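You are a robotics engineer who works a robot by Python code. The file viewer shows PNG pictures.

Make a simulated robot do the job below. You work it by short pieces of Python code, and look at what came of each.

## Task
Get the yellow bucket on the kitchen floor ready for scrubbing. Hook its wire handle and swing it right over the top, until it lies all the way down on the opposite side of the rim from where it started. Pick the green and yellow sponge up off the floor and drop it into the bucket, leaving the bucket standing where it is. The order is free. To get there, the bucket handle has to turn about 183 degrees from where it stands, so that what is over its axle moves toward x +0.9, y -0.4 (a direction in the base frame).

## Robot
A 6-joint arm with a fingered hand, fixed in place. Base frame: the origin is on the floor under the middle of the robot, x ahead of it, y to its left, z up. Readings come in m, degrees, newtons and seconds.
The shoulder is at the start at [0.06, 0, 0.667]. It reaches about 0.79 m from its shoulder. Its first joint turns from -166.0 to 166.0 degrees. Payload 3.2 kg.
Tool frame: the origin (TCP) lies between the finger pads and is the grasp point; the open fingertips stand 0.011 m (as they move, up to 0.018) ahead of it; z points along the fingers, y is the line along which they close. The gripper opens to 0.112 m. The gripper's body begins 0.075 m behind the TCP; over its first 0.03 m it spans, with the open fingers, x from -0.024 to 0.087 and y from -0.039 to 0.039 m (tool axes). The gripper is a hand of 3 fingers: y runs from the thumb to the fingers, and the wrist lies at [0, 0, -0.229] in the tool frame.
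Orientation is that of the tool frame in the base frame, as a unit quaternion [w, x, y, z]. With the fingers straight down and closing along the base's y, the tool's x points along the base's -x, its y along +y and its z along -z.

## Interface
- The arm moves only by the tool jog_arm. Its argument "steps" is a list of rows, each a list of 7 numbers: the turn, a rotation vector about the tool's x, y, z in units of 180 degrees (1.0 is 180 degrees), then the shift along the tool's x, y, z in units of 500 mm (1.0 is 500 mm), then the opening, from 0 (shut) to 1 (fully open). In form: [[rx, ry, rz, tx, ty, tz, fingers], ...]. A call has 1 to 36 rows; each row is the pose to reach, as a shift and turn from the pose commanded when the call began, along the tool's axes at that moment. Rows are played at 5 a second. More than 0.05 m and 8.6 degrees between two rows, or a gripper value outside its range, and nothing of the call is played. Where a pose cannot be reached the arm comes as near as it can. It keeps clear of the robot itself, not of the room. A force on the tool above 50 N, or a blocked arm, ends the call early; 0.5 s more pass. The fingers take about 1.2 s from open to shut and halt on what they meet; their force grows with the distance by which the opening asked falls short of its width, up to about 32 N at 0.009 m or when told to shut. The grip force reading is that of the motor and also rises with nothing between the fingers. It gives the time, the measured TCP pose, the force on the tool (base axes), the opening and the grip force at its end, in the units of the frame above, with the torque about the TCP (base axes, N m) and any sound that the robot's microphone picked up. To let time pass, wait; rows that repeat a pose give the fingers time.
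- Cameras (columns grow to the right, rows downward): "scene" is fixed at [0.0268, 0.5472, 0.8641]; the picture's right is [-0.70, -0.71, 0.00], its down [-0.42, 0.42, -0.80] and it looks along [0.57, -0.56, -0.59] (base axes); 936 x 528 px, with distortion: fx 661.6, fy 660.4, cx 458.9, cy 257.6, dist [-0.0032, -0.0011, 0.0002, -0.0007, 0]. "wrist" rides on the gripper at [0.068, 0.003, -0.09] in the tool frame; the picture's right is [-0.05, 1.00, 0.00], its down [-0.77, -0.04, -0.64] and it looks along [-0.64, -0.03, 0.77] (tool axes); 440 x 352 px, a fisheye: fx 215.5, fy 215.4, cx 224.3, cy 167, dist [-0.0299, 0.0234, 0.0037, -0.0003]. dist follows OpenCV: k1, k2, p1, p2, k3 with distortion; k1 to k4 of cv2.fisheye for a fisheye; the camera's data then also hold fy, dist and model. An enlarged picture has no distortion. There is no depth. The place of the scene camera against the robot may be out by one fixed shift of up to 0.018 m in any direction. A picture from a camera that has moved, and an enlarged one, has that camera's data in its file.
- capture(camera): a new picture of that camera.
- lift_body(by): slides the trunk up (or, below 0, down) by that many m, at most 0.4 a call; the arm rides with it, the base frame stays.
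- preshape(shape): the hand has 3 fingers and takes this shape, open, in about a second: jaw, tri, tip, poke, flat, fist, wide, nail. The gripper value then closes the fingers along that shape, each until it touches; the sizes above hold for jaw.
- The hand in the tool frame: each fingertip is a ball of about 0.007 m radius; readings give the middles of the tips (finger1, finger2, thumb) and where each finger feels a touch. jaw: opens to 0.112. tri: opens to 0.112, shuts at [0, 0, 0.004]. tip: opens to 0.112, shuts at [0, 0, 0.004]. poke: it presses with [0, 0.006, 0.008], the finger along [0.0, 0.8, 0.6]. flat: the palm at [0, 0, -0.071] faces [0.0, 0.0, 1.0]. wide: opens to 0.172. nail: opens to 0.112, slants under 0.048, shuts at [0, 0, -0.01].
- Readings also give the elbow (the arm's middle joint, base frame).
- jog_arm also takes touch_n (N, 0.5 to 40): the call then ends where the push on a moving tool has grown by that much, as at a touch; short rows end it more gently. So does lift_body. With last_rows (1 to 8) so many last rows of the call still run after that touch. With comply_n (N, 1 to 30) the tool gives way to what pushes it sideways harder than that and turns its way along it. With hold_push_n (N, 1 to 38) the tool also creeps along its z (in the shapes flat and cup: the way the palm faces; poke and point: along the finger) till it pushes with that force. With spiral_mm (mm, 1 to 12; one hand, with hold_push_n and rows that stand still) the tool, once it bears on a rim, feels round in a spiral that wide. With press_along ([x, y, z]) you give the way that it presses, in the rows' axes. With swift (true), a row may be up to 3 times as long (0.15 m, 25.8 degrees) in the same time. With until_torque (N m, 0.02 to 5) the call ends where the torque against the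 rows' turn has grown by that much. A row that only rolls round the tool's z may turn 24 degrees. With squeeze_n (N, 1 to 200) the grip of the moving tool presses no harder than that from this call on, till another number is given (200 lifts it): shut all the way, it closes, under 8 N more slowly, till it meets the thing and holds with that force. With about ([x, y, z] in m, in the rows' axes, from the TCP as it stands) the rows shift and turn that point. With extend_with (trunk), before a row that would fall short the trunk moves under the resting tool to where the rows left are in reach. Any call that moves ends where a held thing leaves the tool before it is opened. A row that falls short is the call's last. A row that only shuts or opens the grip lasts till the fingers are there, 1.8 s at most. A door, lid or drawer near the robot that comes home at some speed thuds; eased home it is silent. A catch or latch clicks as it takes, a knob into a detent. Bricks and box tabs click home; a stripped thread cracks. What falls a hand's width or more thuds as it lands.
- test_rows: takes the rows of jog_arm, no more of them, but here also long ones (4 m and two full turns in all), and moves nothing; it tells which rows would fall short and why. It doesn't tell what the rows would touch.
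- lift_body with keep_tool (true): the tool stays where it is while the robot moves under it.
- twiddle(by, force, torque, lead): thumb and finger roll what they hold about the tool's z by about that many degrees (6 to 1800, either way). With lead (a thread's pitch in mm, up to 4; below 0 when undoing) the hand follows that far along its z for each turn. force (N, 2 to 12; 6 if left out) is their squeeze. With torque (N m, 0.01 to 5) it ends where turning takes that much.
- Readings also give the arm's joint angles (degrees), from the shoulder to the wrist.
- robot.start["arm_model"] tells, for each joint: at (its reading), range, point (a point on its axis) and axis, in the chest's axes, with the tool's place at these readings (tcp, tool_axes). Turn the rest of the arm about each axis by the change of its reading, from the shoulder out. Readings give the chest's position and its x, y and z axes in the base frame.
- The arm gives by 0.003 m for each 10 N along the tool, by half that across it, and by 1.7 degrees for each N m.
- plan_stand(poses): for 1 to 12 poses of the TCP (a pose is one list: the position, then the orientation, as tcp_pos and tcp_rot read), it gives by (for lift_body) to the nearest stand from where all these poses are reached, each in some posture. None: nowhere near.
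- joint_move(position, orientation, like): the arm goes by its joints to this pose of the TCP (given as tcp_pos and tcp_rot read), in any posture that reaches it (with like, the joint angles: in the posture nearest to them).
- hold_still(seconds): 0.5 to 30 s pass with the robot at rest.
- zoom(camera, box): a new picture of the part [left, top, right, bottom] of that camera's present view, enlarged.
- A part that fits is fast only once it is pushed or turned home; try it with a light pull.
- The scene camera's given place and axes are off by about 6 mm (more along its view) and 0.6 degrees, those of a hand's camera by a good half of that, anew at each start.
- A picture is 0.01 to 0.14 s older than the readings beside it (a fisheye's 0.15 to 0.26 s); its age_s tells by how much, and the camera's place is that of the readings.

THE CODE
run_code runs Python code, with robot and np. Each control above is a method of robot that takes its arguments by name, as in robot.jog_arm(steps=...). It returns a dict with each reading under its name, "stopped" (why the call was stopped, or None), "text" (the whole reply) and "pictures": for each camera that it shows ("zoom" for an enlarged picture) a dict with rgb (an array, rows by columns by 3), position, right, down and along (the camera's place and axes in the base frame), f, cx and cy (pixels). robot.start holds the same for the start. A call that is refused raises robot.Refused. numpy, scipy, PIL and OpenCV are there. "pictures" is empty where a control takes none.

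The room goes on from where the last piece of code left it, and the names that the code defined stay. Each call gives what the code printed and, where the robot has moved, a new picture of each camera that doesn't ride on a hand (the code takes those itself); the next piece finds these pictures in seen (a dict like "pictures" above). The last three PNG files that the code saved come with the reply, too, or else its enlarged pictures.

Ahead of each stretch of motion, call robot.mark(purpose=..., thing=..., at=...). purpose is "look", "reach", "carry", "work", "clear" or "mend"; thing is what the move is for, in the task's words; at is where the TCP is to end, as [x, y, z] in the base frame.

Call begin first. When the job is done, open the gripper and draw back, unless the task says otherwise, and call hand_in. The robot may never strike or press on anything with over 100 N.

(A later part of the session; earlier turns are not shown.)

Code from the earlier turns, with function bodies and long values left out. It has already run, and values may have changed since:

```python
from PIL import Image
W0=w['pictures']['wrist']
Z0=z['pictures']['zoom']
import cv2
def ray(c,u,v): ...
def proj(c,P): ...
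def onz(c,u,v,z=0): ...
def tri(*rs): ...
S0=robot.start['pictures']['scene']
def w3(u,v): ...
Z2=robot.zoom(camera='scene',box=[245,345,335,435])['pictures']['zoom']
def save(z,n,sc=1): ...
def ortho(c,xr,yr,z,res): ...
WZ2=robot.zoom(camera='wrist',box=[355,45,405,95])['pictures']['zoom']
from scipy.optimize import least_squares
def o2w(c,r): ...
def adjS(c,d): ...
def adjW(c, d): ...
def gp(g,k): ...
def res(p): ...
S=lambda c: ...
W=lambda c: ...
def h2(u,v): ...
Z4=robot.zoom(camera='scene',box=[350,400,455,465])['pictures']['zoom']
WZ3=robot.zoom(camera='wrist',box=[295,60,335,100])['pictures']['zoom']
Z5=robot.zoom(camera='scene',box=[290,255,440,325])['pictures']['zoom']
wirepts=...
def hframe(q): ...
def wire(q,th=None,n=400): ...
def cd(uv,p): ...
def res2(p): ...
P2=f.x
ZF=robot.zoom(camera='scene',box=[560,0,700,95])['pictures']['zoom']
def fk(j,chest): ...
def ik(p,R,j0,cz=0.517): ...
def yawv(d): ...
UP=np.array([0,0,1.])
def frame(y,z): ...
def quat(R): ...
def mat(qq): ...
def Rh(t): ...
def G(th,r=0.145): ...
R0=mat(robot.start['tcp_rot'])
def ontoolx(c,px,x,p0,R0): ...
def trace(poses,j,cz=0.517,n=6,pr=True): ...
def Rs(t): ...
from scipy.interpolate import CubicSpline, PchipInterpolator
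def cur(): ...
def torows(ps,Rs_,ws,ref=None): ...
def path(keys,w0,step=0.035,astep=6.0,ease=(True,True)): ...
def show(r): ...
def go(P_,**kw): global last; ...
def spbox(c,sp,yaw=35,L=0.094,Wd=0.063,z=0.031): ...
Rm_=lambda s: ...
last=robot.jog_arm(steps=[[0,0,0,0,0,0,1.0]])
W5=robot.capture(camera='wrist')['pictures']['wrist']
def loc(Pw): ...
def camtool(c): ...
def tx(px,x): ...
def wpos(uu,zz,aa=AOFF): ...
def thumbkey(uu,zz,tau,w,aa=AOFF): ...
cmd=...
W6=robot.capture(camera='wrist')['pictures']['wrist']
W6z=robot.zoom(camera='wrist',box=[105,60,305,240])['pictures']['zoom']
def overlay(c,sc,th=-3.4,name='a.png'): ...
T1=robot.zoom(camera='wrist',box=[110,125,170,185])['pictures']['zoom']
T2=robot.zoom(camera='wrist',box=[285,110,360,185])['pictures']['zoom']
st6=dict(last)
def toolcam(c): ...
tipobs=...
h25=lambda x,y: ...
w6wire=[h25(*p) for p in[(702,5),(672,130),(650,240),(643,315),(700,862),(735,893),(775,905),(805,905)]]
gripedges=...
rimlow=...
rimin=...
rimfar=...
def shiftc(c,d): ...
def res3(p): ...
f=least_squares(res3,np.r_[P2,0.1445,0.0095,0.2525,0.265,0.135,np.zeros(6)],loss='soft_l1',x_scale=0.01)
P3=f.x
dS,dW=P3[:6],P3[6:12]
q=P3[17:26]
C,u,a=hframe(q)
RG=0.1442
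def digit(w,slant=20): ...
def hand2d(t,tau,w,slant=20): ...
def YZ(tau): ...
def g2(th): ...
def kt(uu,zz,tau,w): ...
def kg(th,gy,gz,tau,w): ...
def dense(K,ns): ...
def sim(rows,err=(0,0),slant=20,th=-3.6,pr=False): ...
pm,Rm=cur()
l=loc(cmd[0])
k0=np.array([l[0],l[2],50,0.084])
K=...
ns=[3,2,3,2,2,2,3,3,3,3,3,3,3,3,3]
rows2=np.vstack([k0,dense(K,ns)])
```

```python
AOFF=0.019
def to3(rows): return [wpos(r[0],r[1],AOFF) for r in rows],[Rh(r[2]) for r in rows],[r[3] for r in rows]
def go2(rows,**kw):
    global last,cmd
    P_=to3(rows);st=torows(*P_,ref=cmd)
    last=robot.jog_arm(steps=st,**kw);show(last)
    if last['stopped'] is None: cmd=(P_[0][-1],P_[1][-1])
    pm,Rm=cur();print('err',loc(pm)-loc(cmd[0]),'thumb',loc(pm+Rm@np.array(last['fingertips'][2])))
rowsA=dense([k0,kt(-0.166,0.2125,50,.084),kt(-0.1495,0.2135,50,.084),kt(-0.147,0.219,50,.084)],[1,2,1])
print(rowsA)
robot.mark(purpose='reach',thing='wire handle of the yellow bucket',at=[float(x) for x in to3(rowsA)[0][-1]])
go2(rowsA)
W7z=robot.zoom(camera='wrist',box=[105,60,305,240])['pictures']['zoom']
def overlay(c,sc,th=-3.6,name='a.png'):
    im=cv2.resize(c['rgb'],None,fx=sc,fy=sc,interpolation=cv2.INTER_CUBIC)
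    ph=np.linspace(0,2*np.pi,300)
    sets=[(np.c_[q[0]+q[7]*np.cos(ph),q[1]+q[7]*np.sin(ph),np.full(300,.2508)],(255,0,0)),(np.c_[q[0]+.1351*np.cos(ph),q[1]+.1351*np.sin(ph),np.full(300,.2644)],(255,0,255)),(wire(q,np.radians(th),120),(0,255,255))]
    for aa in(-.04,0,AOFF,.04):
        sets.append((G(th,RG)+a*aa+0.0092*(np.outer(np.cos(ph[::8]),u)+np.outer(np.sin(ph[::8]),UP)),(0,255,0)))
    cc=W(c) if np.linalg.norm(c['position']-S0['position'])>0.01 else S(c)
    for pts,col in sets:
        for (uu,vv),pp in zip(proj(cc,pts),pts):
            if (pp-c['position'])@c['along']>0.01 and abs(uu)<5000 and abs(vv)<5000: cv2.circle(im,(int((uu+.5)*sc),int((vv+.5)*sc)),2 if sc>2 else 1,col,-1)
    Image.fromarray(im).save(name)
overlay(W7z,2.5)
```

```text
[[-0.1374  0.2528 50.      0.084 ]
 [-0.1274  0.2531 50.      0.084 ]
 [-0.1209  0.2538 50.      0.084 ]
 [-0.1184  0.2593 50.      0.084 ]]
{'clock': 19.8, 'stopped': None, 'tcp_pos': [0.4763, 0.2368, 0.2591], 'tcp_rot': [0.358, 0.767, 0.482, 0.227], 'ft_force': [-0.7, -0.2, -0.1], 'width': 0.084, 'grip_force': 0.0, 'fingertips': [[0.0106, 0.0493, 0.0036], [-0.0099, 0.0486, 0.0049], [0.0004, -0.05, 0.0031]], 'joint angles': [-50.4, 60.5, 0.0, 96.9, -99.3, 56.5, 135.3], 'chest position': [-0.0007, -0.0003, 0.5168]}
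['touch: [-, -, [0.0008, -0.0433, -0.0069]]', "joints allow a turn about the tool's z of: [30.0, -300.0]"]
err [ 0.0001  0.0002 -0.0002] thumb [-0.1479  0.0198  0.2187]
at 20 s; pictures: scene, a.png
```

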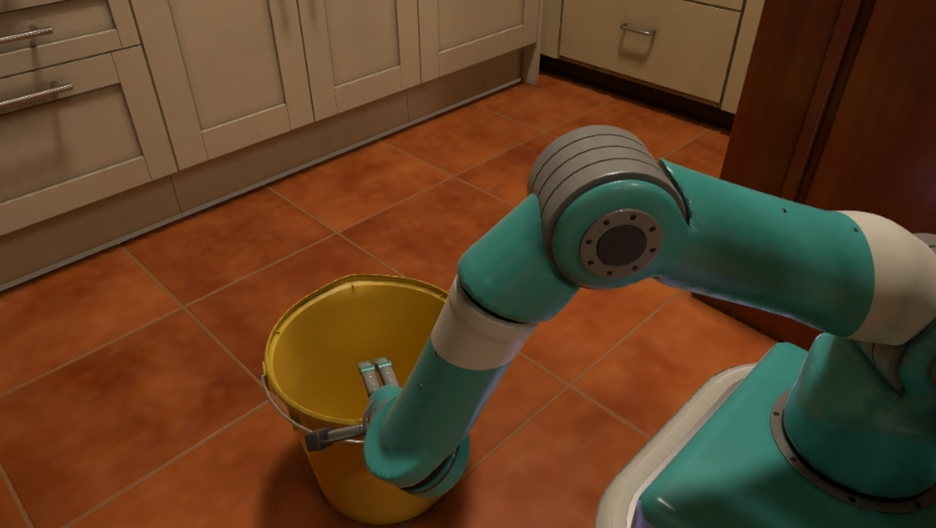

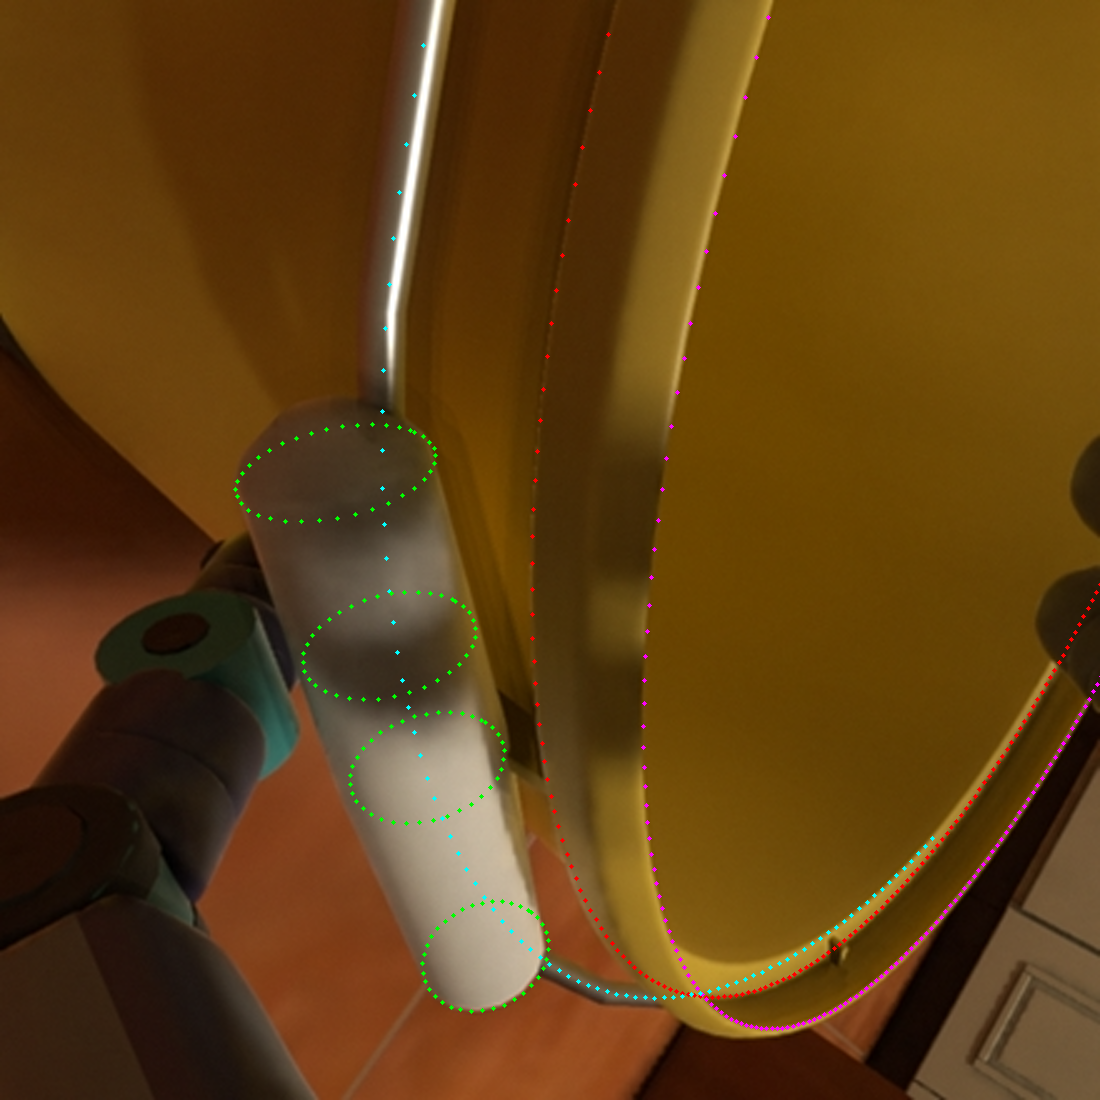

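```python
def digit(w,slant=22):
    tip=np.array([w/2+0.0073,0.004]);s=np.radians(np.interp(w,[0,0.06,0.083,0.112],[slant,slant*.8,7,-18]))
    dj=tip+0.0185*np.array([np.sin(s),-np.cos(s)]);b=np.array([0.023,-0.079]);l1,l2=0.0455,0.028
    d=np.linalg.norm(dj-b);an=np.arctan2(*(dj-b))+np.arccos(np.clip((l1*l1+d*d-l2*l2)/(2*l1*d),-1,1))
    return np.array([b,b+l1*np.array([np.sin(an),np.cos(an)]),dj,tip])
kA=rowsA[-1]
K=[kA,kt(-0.147,0.238,50,.084),kt(-0.147,0.262,50,.084),kt(-0.141,0.2765,50,.080),kt(-0.122,0.288,50,.072),
   kg(38,-0.019,-0.027,50,.054),kg(58,-0.012,-0.039,50,.028),kg(76,-0.006,-0.043,50,.010)]
rowsB=np.vstack([kA,dense(K,[2,2,2,2,2,3,3])])
print(sim(rowsB,slant=22,pr=True))
P_=to3(rowsB[1:]);t=robot.test_rows(steps=torows(*P_,ref=cmd));print(t['text'])
robot.mark(purpose='work',thing='wire handle of the yellow bucket',at=[float(x) for x in P_[0][-1]])
go2(rowsB[1:])
W8=robot.capture(camera='wrist')['pictures']['wrist'];overlay(W8,3,th=73)
Z8=robot.zoom(camera='scene',box=[220,200,540,528])['pictures']['zoom'];overlay(Z8,1.5,th=73,name='b.png')
```

```text
0 [-0.1184  0.2682 50.      0.084 ] 0.1 [-0.034 -0.006] 0.0181
1 [-0.1184  0.2783 50.      0.084 ] 4.0 [-0.034 -0.005] 0.01
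2 [-0.1184  0.2909 50.      0.084 ] 8.6 [-0.034 -0.003] 0.0039
3 [-0.1184  0.3023 50.      0.084 ] 12.7 [-0.033 -0.001] 0.0039
4 [-0.1169  0.3096 50.      0.0827] 15.9 [-0.033 -0.001] 0.0043
5 [-0.1137  0.3153 50.      0.08  ] 19.1 [-0.032 -0.003] 0.007
6 [-0.1066  0.3198 50.      0.0767] 22.7 [-0.031 -0.008] 0.0109
7 [-0.0972  0.3237 50.      0.072 ] 26.7 [-0.03  -0.016] 0.0195
8 [-0.0895  0.3275 50.      0.0638] 30.8 [-0.028 -0.021] 0.0298
9 [-0.0807  0.3318 50.      0.054 ] 35.4 [-0.026 -0.027] 0.041
10 [-0.0684  0.3382 50.      0.0449] 41.1 [-0.024 -0.032] 0.0544
11 [-0.0535  0.3459 50.      0.0359] 47.5 [-0.023 -0.038] 0.0672
12 [-0.0388  0.3522 50.      0.028 ] 54.7 [-0.02  -0.041] 0.0802
13 [-0.0251  0.3565 50.      0.0212] 61.0 [-0.017 -0.044] 0.0926
14 [-0.0115  0.3602 50.      0.0152] 66.9 [-0.015 -0.046] 0.1053
15 [ 0.0019  0.3627 50.      0.01  ] 72.5 [-0.013 -0.048] 0.1177
([0, 4, 9, 13, 16, 19, 23, 27, 31, 35, 41, 47, 55, 61, 67, 72], np.float64(0.0034), 0, 0)
every row is in reach
fingertips at the last pose, as now bent (base frame): [[0.621, 0.179, 0.396], [0.613, 0.161, 0.396], [0.559, 0.198, 0.321]]
{'clock': 23.5, 'stopped': None, 'tcp_pos': [0.5848, 0.185, 0.3612], 'tcp_rot': [0.358, 0.767, 0.482, 0.227], 'ft_force': [0.4, -0.1, -0.5], 'width': 0.0466, 'grip_force': 8.1, 'fingertips': [[0.0103, 0.0307, 0.0044], [-0.0098, 0.0312, 0.0036], [0.0005, -0.029, 0.0032]], 'joint angles': [-35.4, 50.6, 0.0, 87.3, -90.3, 50.7, 108.4], 'chest position': [-0.0007, -0.0003, 0.5168]}
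["joints allow a turn about the tool's z of: [60.0, -280.0]"]
err [ 0.0001  0.0003 -0.0015] thumb [-0.0141  0.0199  0.3369]
at 25 s; pictures: scene, a.png, b.png
```

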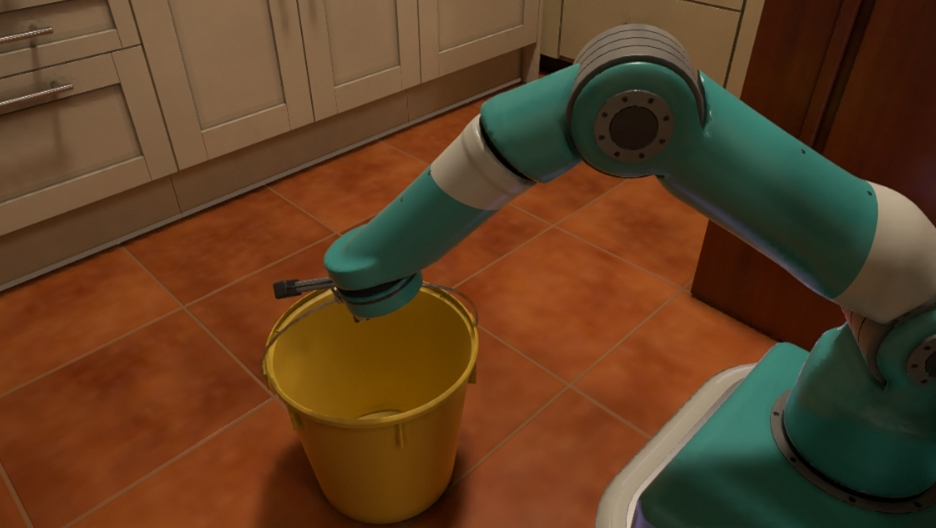

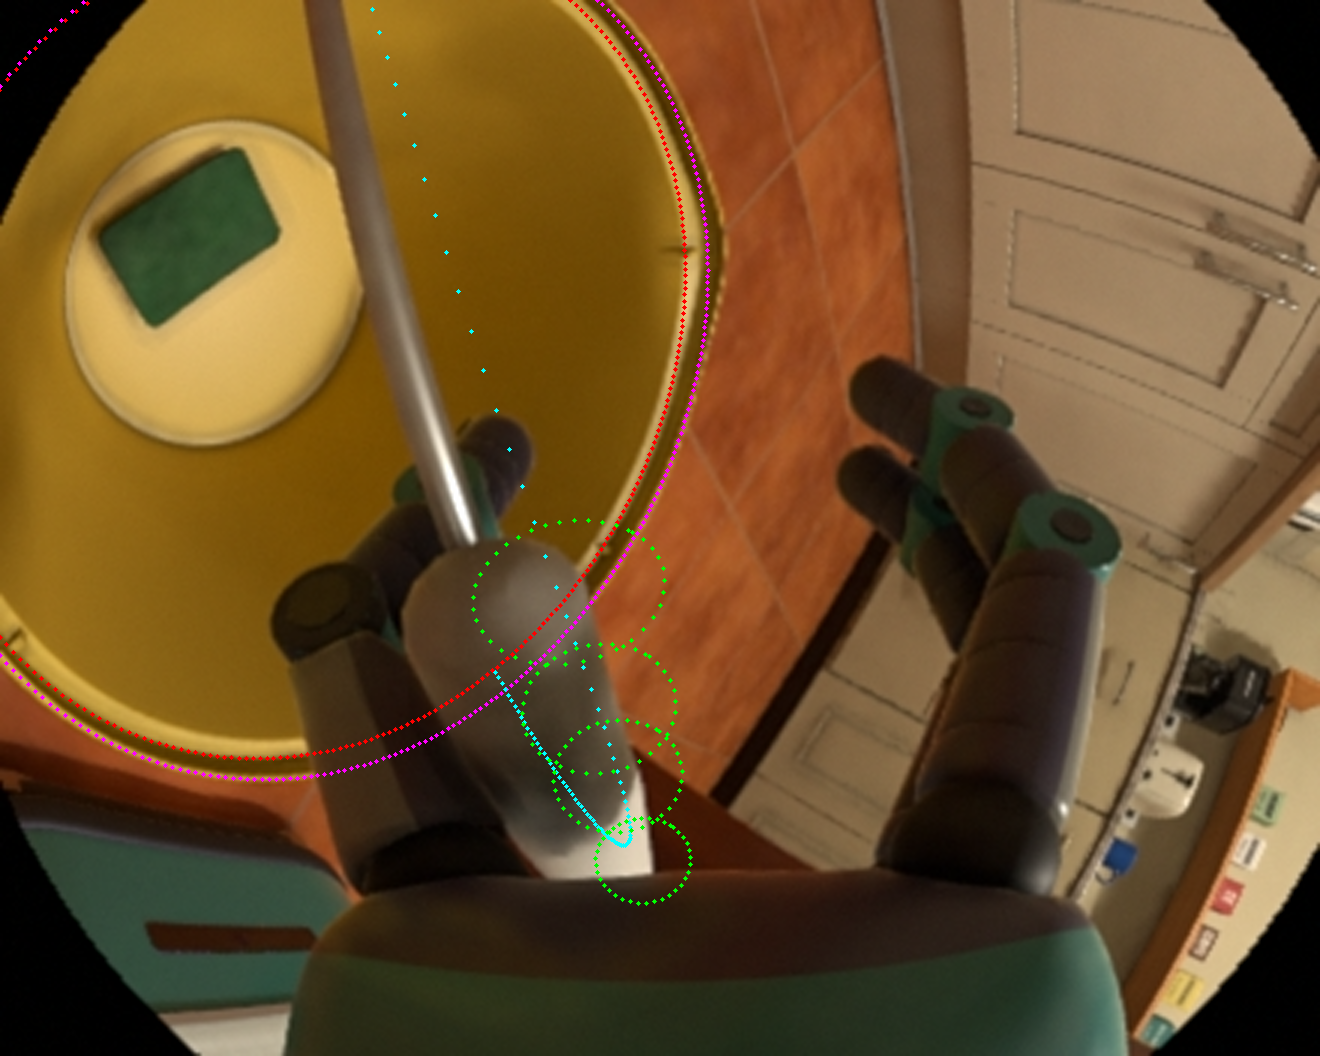

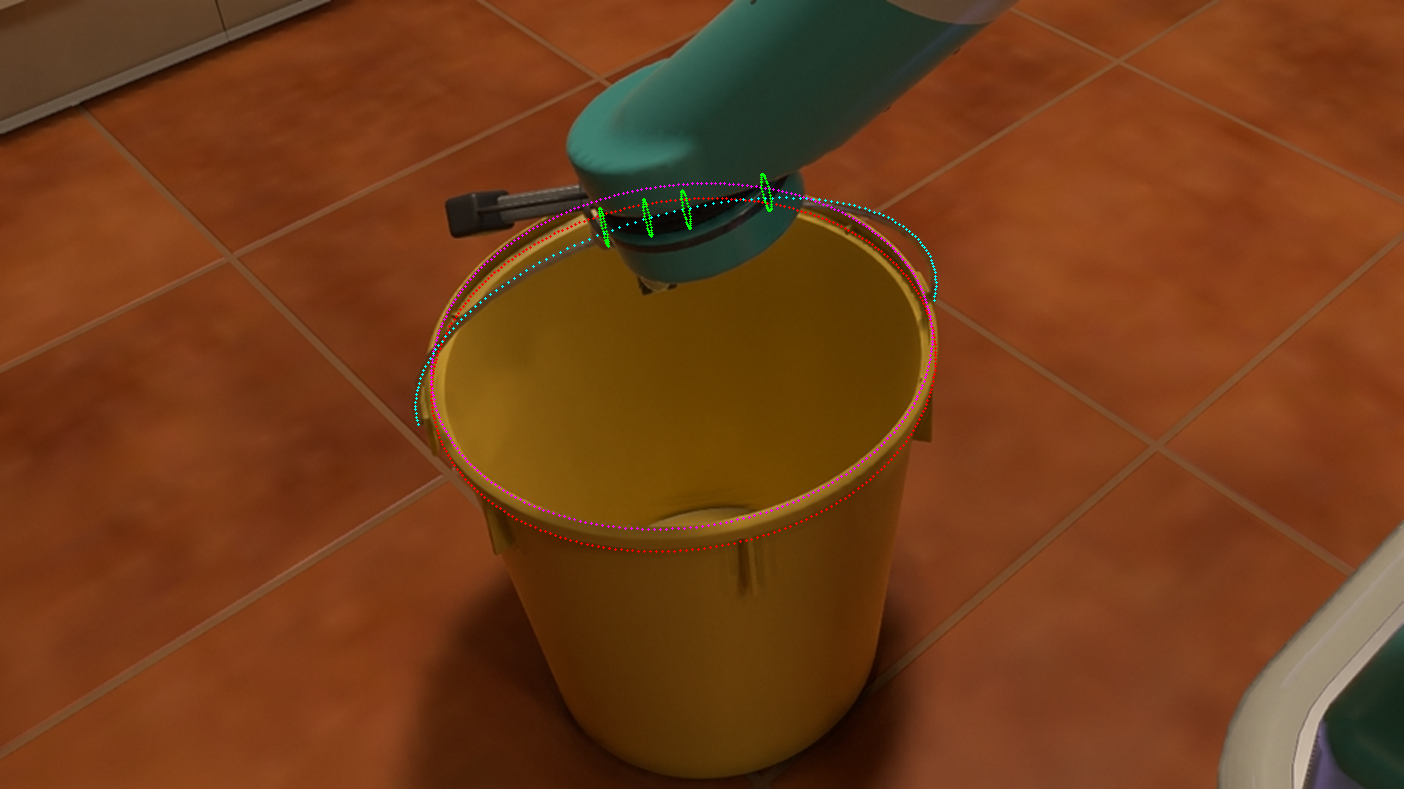

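```python
W8=robot.capture(camera='wrist')['pictures']['wrist'];overlay(W8,3,th=73)
print(robot.test_rows(steps=[[0,0,0,0,0,0,0.09]])['text'])
```

```text
every row is in reach
fingertips at the last pose, as now bent (base frame): [[0.596, 0.191, 0.367], [0.588, 0.173, 0.368], [0.581, 0.187, 0.355]]
at 25 s; pictures: scene, a.png
```

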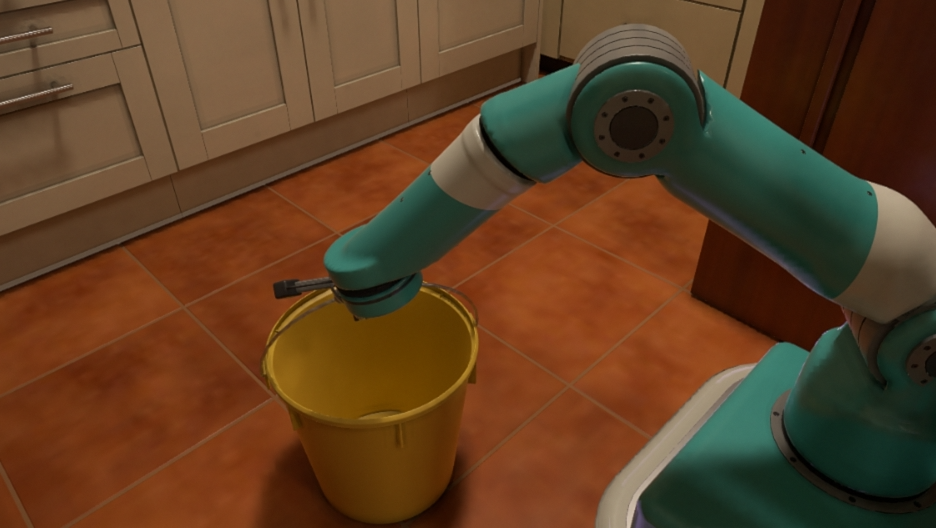

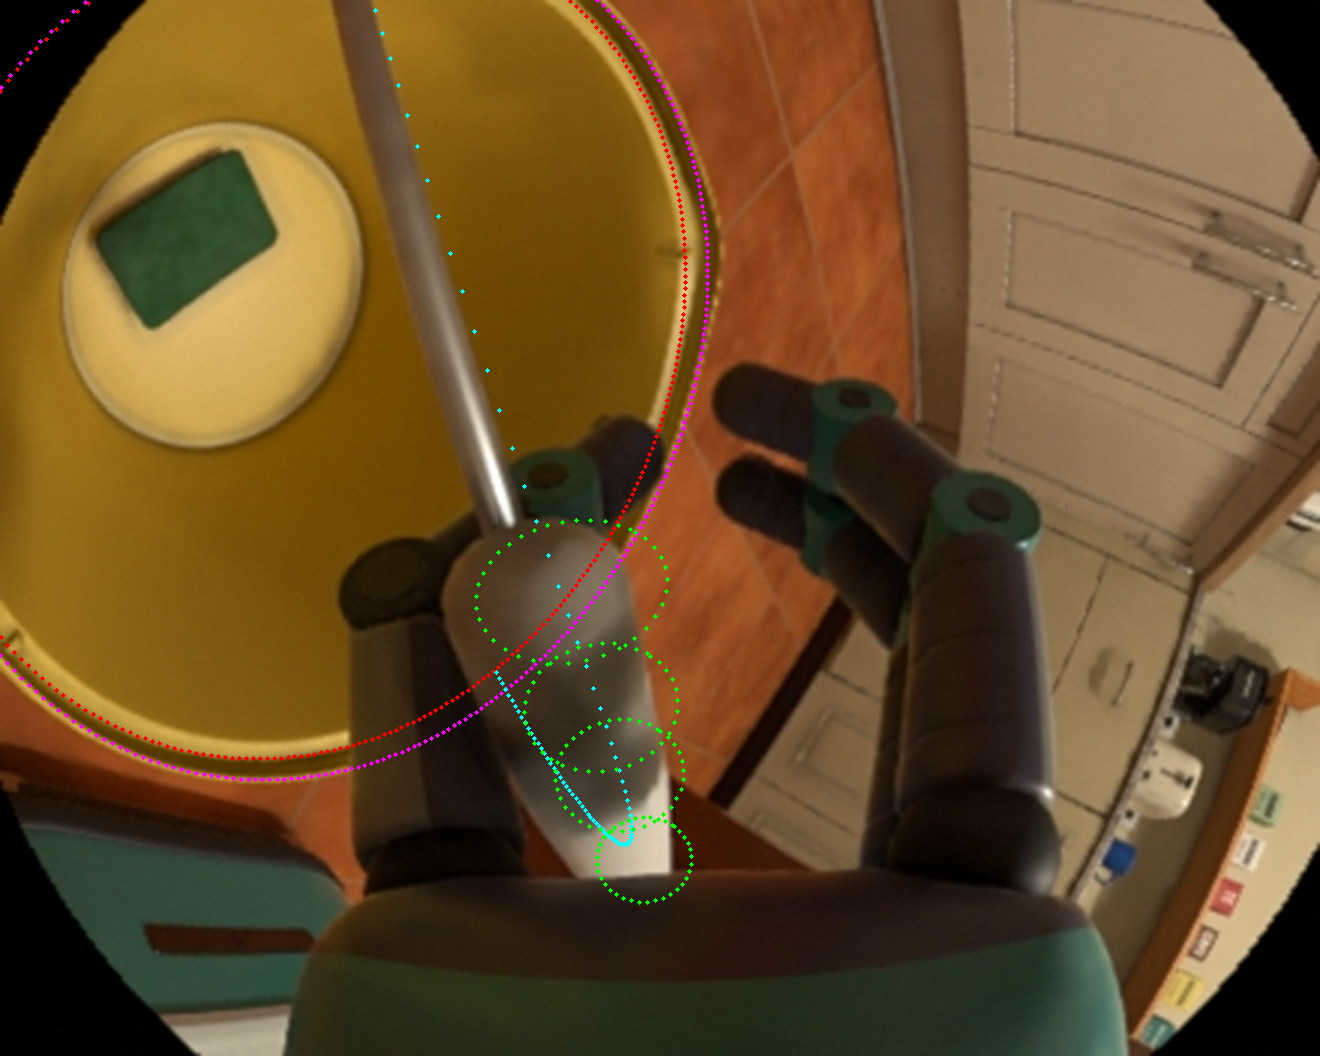

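```python
print('w=.010',[tx(w3(*p),x)[1:] for p,x in[((546,474),.009),((388,575),.0095),((855,397),.0185),((988,503),.0185)]])
print('tips',tx(w3(628,452),0),tx(w3(748,398),.01),tx(w3(748,488),-.01))
print('w=.047',[tx(w3(*p),x)[1:] for p,x in[((322,603),.0095),((975,405),.0185),((1070,524),.0185)]],tx(w3(884,388),.01))
print(digit(0.01,30),digit(0.047,30))
kB=rowsB[-1]
K=[kB,kg(90,-0.004,-0.040,51,.008),kg(105,-0.002,-0.038,54,.007),kg(120,0,-0.038,57,.007),kg(136,-0.003,-0.038,60,.008),
   kg(149,-0.013,-0.033,61,.026),kt(0.152,0.280,62,.046)]
rowsC=np.vstack([kB,dense(K,[3,3,3,3,3,3])])
print(sim(rowsC,slant=30,th=71.5,pr=True))
for e in[(.003,0),(-.003,0),(0,.003),(0,-.003)]: print(e,sim(rowsC,np.array(e),slant=30,th=71.5))
```

```text
w=.010 [array([-0.0213, -0.0138]), array([-0.0402, -0.0351]), array([ 0.0249, -0.0105]), array([ 0.0363, -0.0354])]
tips [ 0.     -0.0106  0.0037] [0.01   0.0106 0.0041] [-0.01    0.011   0.0046]
w=.047 [array([-0.0489, -0.0404]), array([ 0.0436, -0.0128]), array([ 0.0464, -0.04  ])] [0.01   0.0355 0.0068]
[[ 0.023  -0.079 ]
 [ 0.0366 -0.0356]
 [ 0.0213 -0.0122]
 [ 0.0123  0.004 ]] [[ 0.023  -0.079 ]
 [ 0.046  -0.0398]
 [ 0.0387 -0.0127]
 [ 0.0308  0.004 ]]
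0 [ 0.012   0.3654 50.1481  0.0092] 76.6 [-0.013 -0.048] 0.1263
1 [ 0.0226  0.3673 50.5185  0.0085] 80.7 [-0.013 -0.049] 0.1352
2 [ 0.0336  0.3679 51.      0.008 ] 84.8 [-0.013 -0.05 ] 0.1323
3 [ 0.0452  0.3674 51.7778  0.0075] 88.9 [-0.012 -0.052] 0.1233
4 [ 0.0573  0.3661 52.8889  0.0072] 107.8 [ 0.006 -0.021] 0.114
5 [ 0.0692  0.3643 54.      0.007 ] 113.3 [ 0.004 -0.018] 0.1048
6 [ 0.0809  0.361  55.      0.007 ] 119.0 [ 0.003 -0.015] 0.0952
7 [ 0.0925  0.3558 56.      0.007 ] 124.9 [ 0.001 -0.013] 0.0846
8 [ 0.104  0.35  57.     0.007] 130.3 [-0.001 -0.012] 0.0741
9 [ 0.116   0.3434 58.1111  0.0071] 134.1 [-0.003 -0.016] 0.0637
10 [ 0.128   0.3361 59.2222  0.0075] 138.2 [-0.005 -0.021] 0.0537
11 [ 0.1381  0.3295 60.      0.008 ] 141.9 [-0.008 -0.024] 0.0463
12 [ 0.1468  0.3241 60.4074  0.0115] 145.4 [-0.011 -0.026] 0.0392
13 [ 0.1543  0.3192 60.7037  0.0187] 148.9 [-0.014 -0.027] 0.0312
14 [ 0.1588  0.3154 61.      0.026 ] 151.9 [-0.017 -0.027] 0.0243
15 [ 0.1608  0.3125 61.3333  0.0324] 154.4 [-0.019 -0.025] 0.0186
16 [ 0.1622  0.3102 61.6667  0.0391] 156.7 [-0.021 -0.023] 0.0133
17 [ 0.1627  0.3086 62.      0.046 ] 158.8 [-0.023 -0.02 ] 0.0087
([77, 81, 85, 89, 108, 113, 119, 125, 130, 134, 138, 142, 145, 149, 152, 154, 157, 159], np.float64(0.0087), 0, np.float64(14.1))
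(0.003, 0) ([78, 82, 86, 104, 109, 115, 121, 126, 130, 134, 138, 142, 145, 149, 152, 154, 156, 158], np.float64(0.0088), 0, np.float64(14.0))
(-0.003, 0) ([75, 80, 84, 88, 106, 112, 117, 123, 129, 134, 138, 142, 145, 149, 152, 155, 157, 159], np.float64(0.0086), 0, np.float64(14.2))
(0, 0.003) ([77, 81, 86, 90, 108, 114, 120, 124, 128, 132, 137, 140, 144, 147, 150, 153, 155, 157], np.float64(0.0117), 0, np.float64(13.7))
(0, -0.003) ([76, 80, 84, 88, 107, 112, 118, 124, 131, 136, 140, 143, 147, 150, 153, 156, 158, 160], np.float64(0.0057), 0, np.float64(14.7))
at 25 s; pictures: none, as the robot has not moved
```

```python
P_=to3(rowsC[1:]);t=robot.test_rows(steps=torows(*P_,ref=cmd));print(t['text'])
if 'every row is in reach' in t['text']:
    robot.mark(purpose='work',thing='wire handle of the yellow bucket',at=[float(x) for x in P_[0][-1]])
    go2(rowsC[1:],squeeze_n=200)
    W9=robot.capture(camera='wrist')['pictures']['wrist'];overlay(W9,3,th=159)
    Z9=robot.zoom(camera='scene',box=[220,200,540,528])['pictures']['zoom'];overlay(Z9,1.5,th=159,name='b.png')
```

```text
every row is in reach
fingertips at the last pose, as now bent (base frame): [[0.74, 0.122, 0.314], [0.732, 0.104, 0.315], [0.727, 0.117, 0.3]]
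{'clock': 29.0, 'stopped': None, 'tcp_pos': [0.7305, 0.1147, 0.3079], 'tcp_rot': [0.435, 0.726, 0.454, 0.276], 'ft_force': [-0.8, 0.7, -0.6], 'width': 0.0506, 'grip_force': 0.2, 'fingertips': [[0.0098, 0.0299, 0.0051], [-0.0098, 0.029, 0.0044], [0.0002, -0.0361, 0.0017]], 'joint angles': [-22.5, 79.1, 0.0, 46.6, -99.4, 48.1, 101.2], 'chest position': [-0.0007, -0.0003, 0.5168]}
['touch: [-, -, [-0.0005, -0.0303, -0.0033]]', "joints allow a turn about the tool's z of: [70.0, -270.0]"]
err [ 0.0011 -0.0002 -0.0007] thumb [0.1483 0.0192 0.2752]
at 29 s; pictures: scene, a.png, b.png
```

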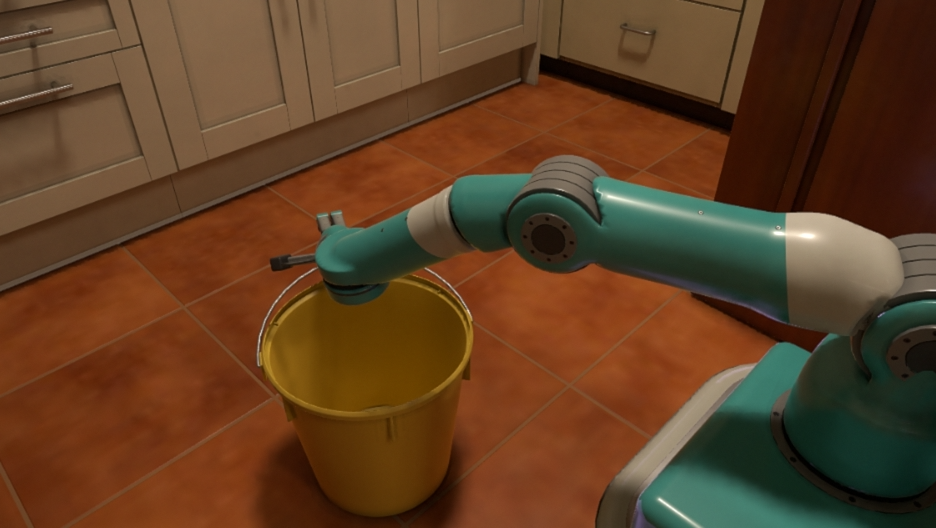

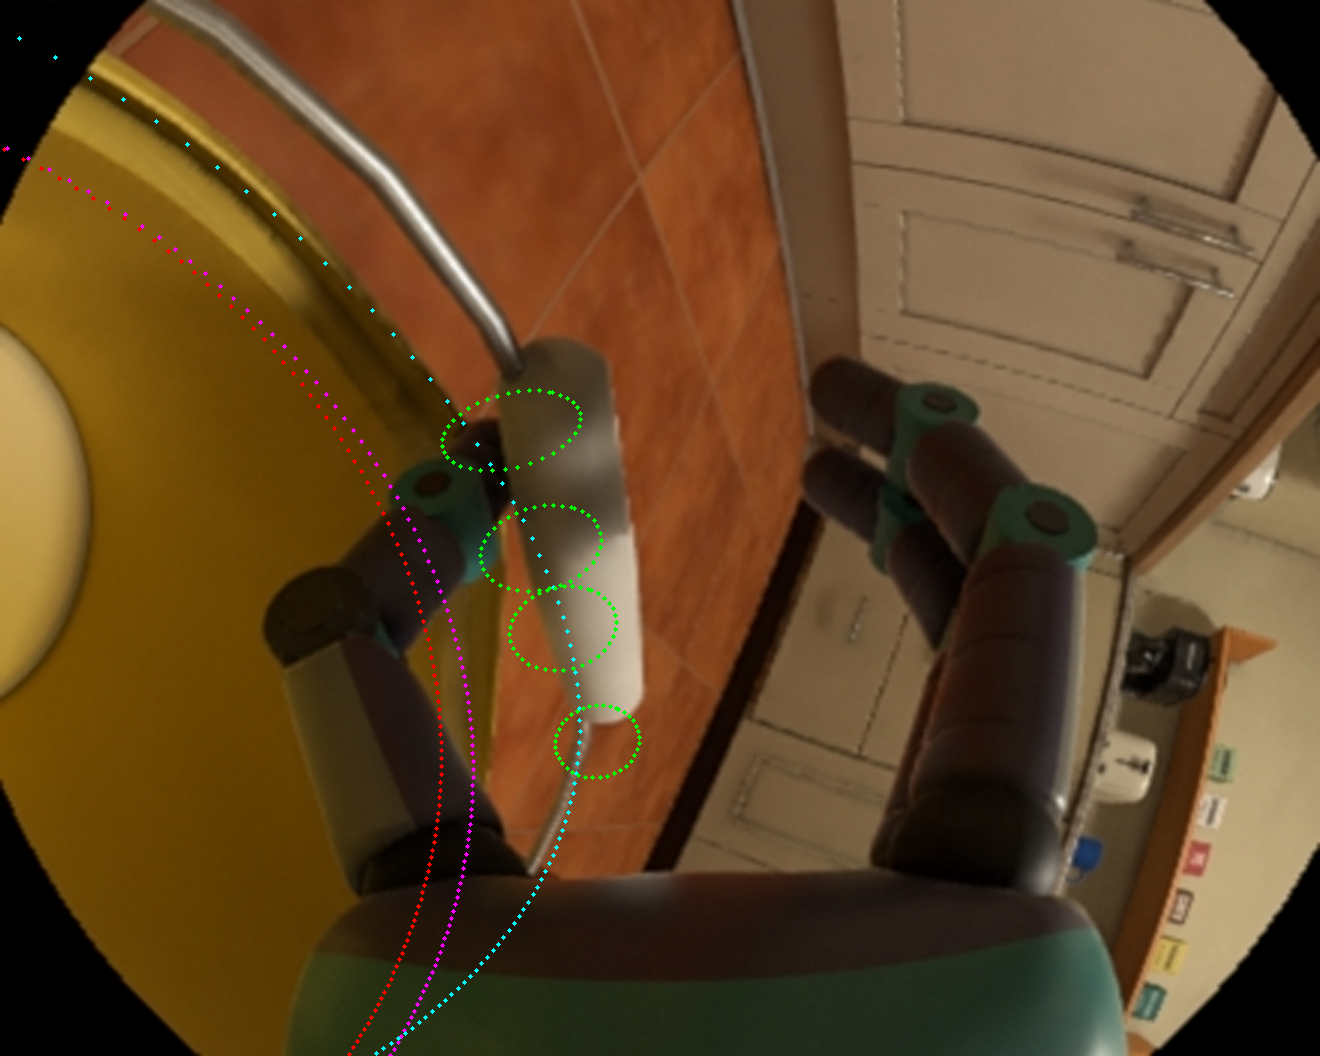

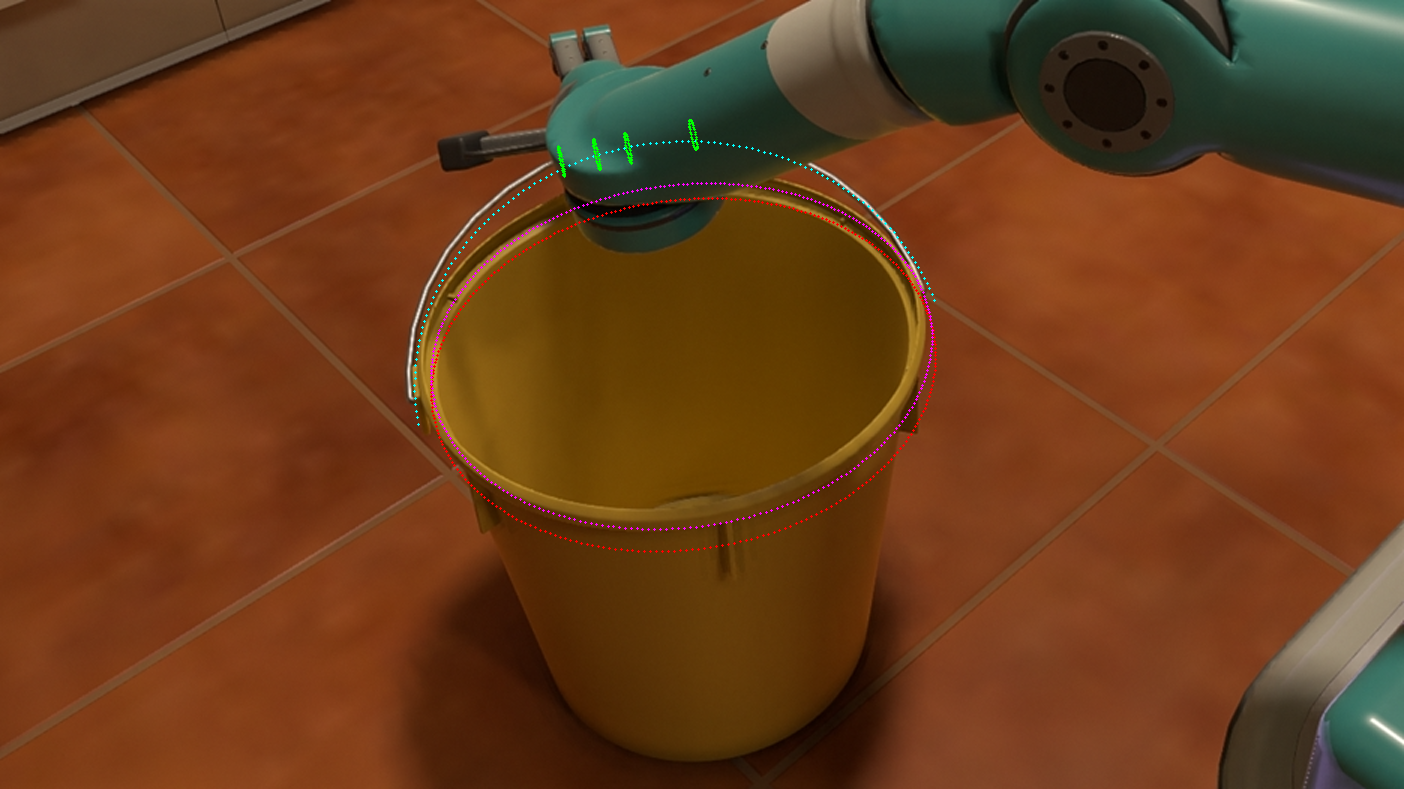

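```python
Z9=robot.zoom(camera='scene',box=[240,255,510,528])['pictures']['zoom'];save(Z9,'a.png')
W9=robot.capture(camera='wrist')['pictures']['wrist'];save(W9,'b.png',3)
def ymask(im):
    f=im.astype(float)+1;return ((f[...,1]/f[...,0]>0.56)&(f[...,2]/f[...,0]<0.42)&(f[...,0]>35)).astype(np.uint8)
m0,m1=ymask(Z0['rgb']),ymask(Z9['rgb'])
Image.fromarray(np.dstack([m0*255,m1*255,m1*255])).save('c.png')
```

```text
at 29 s; pictures: a.png, b.png, c.png
```

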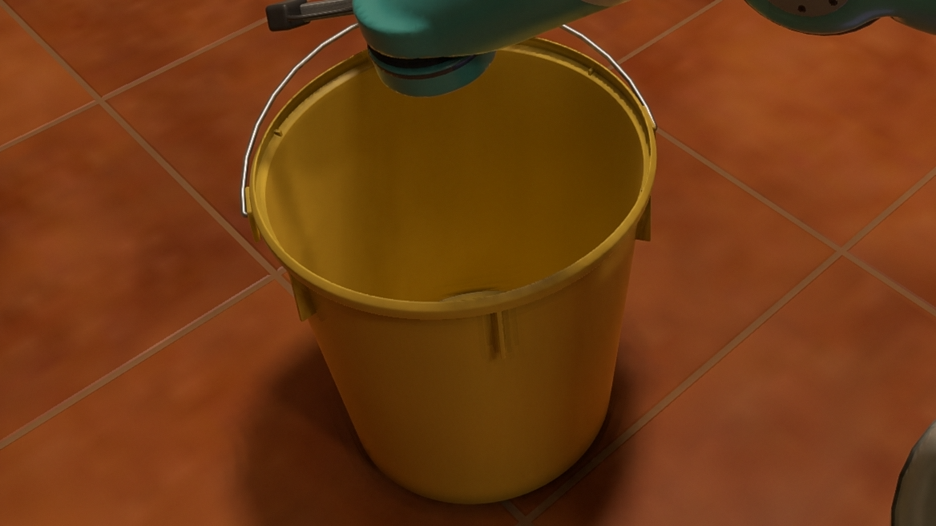

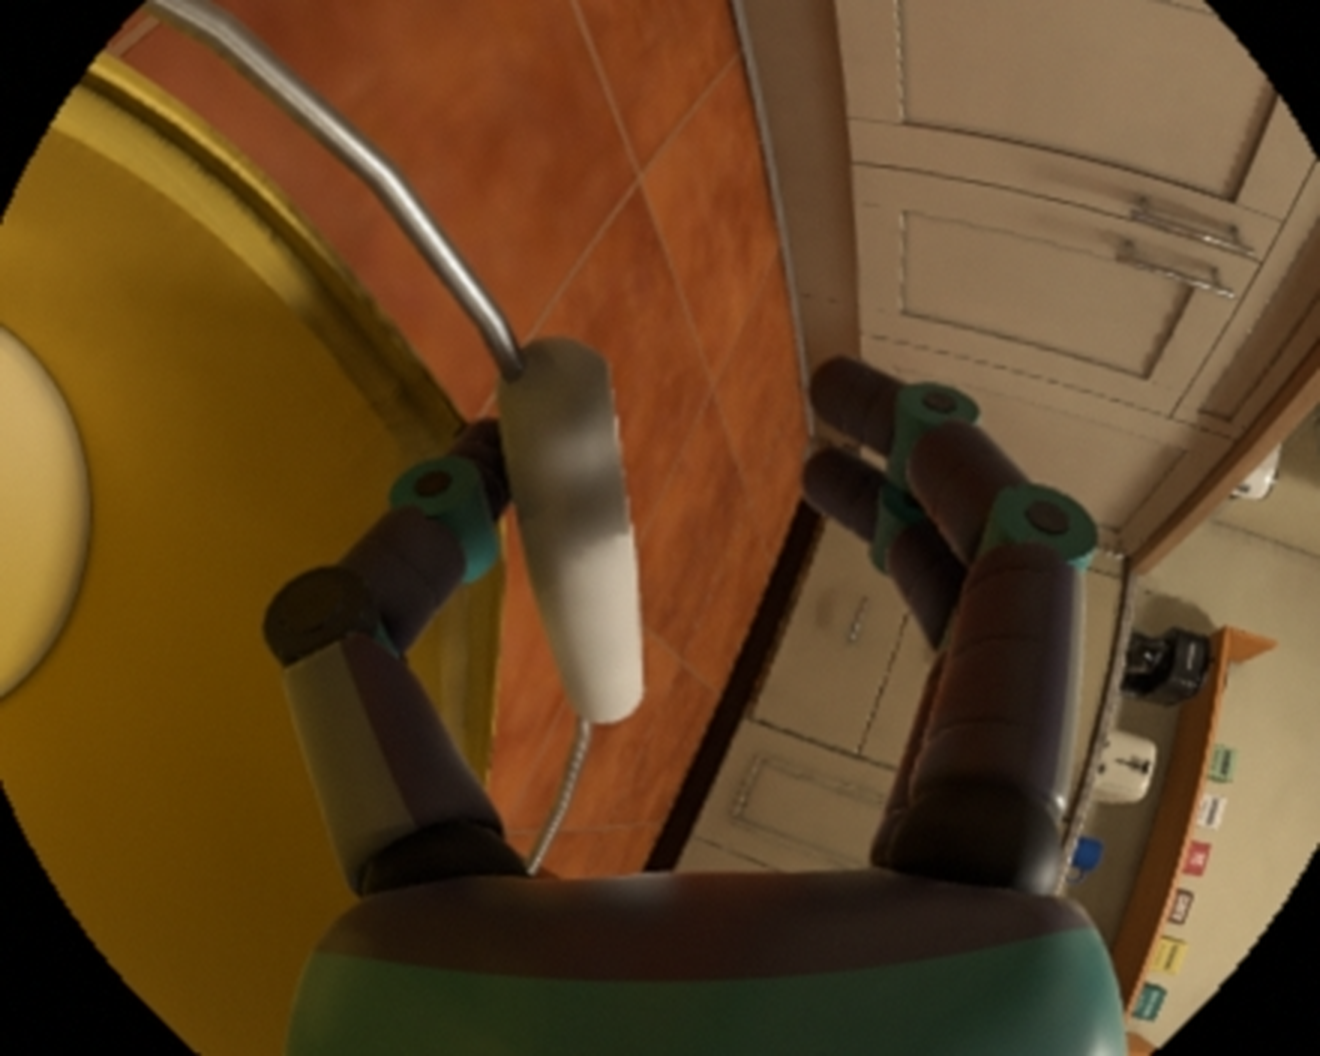

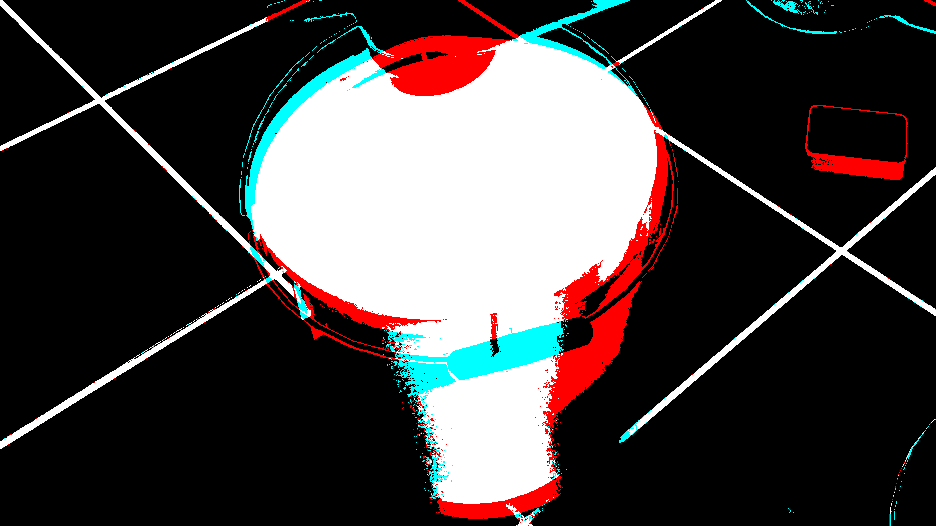

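```python
print(loc(onz(S(Z0),253,233,0.2458)),loc(onz(S(Z9),245,214,0.2458)),loc(onz(S(Z0),470,519,0.005)),loc(onz(S(Z9),464,503,0.005)))
kC=rowsC[-1]
rowsD=dense([kC,kC+[-0.012,0,0,0],kC+[-0.026,0.003,0,0],kC+[-0.046,0.022,-2,0.010]],[2,2,2])
P_=to3(rowsD)
robot.mark(purpose='work',thing='wire handle of the yellow bucket',at=[float(x) for x in P_[0][-1]])
go2(rowsD)
W10=robot.capture(camera='wrist')['pictures']['wrist'];save(W10,'a.png',3)
Z10=robot.zoom(camera='scene',box=[240,235,510,528])['pictures']['zoom'];save(Z10,'b.png')
```

```text
[-0.0006  0.1438  0.2458] [0.019  0.147  0.2458] [-0.0977  0.0392  0.005 ] [-0.0835  0.0403  0.005 ]
{'clock': 30.6, 'stopped': None, 'tcp_pos': [0.6878, 0.1339, 0.3293], 'tcp_rot': [0.424, 0.732, 0.461, 0.268], 'ft_force': [-0.1, -0.5, 0.4], 'width': 0.0547, 'grip_force': 0.1, 'fingertips': [[0.0097, 0.035, 0.0047], [-0.009, 0.0339, 0.0046], [0.0, -0.0346, 0.0043]], 'joint angles': [-26.0, 68.1, 0.0, 65.0, -103.4, 49.8, 109.6], 'chest position': [-0.0007, -0.0003, 0.5168]}
["joints allow a turn about the tool's z of: [60.0, -280.0]"]
err [ 0.0003 -0.0013 -0.0013] thumb [0.1035 0.0177 0.2971]
at 31 s; pictures: scene, a.png, b.png
```

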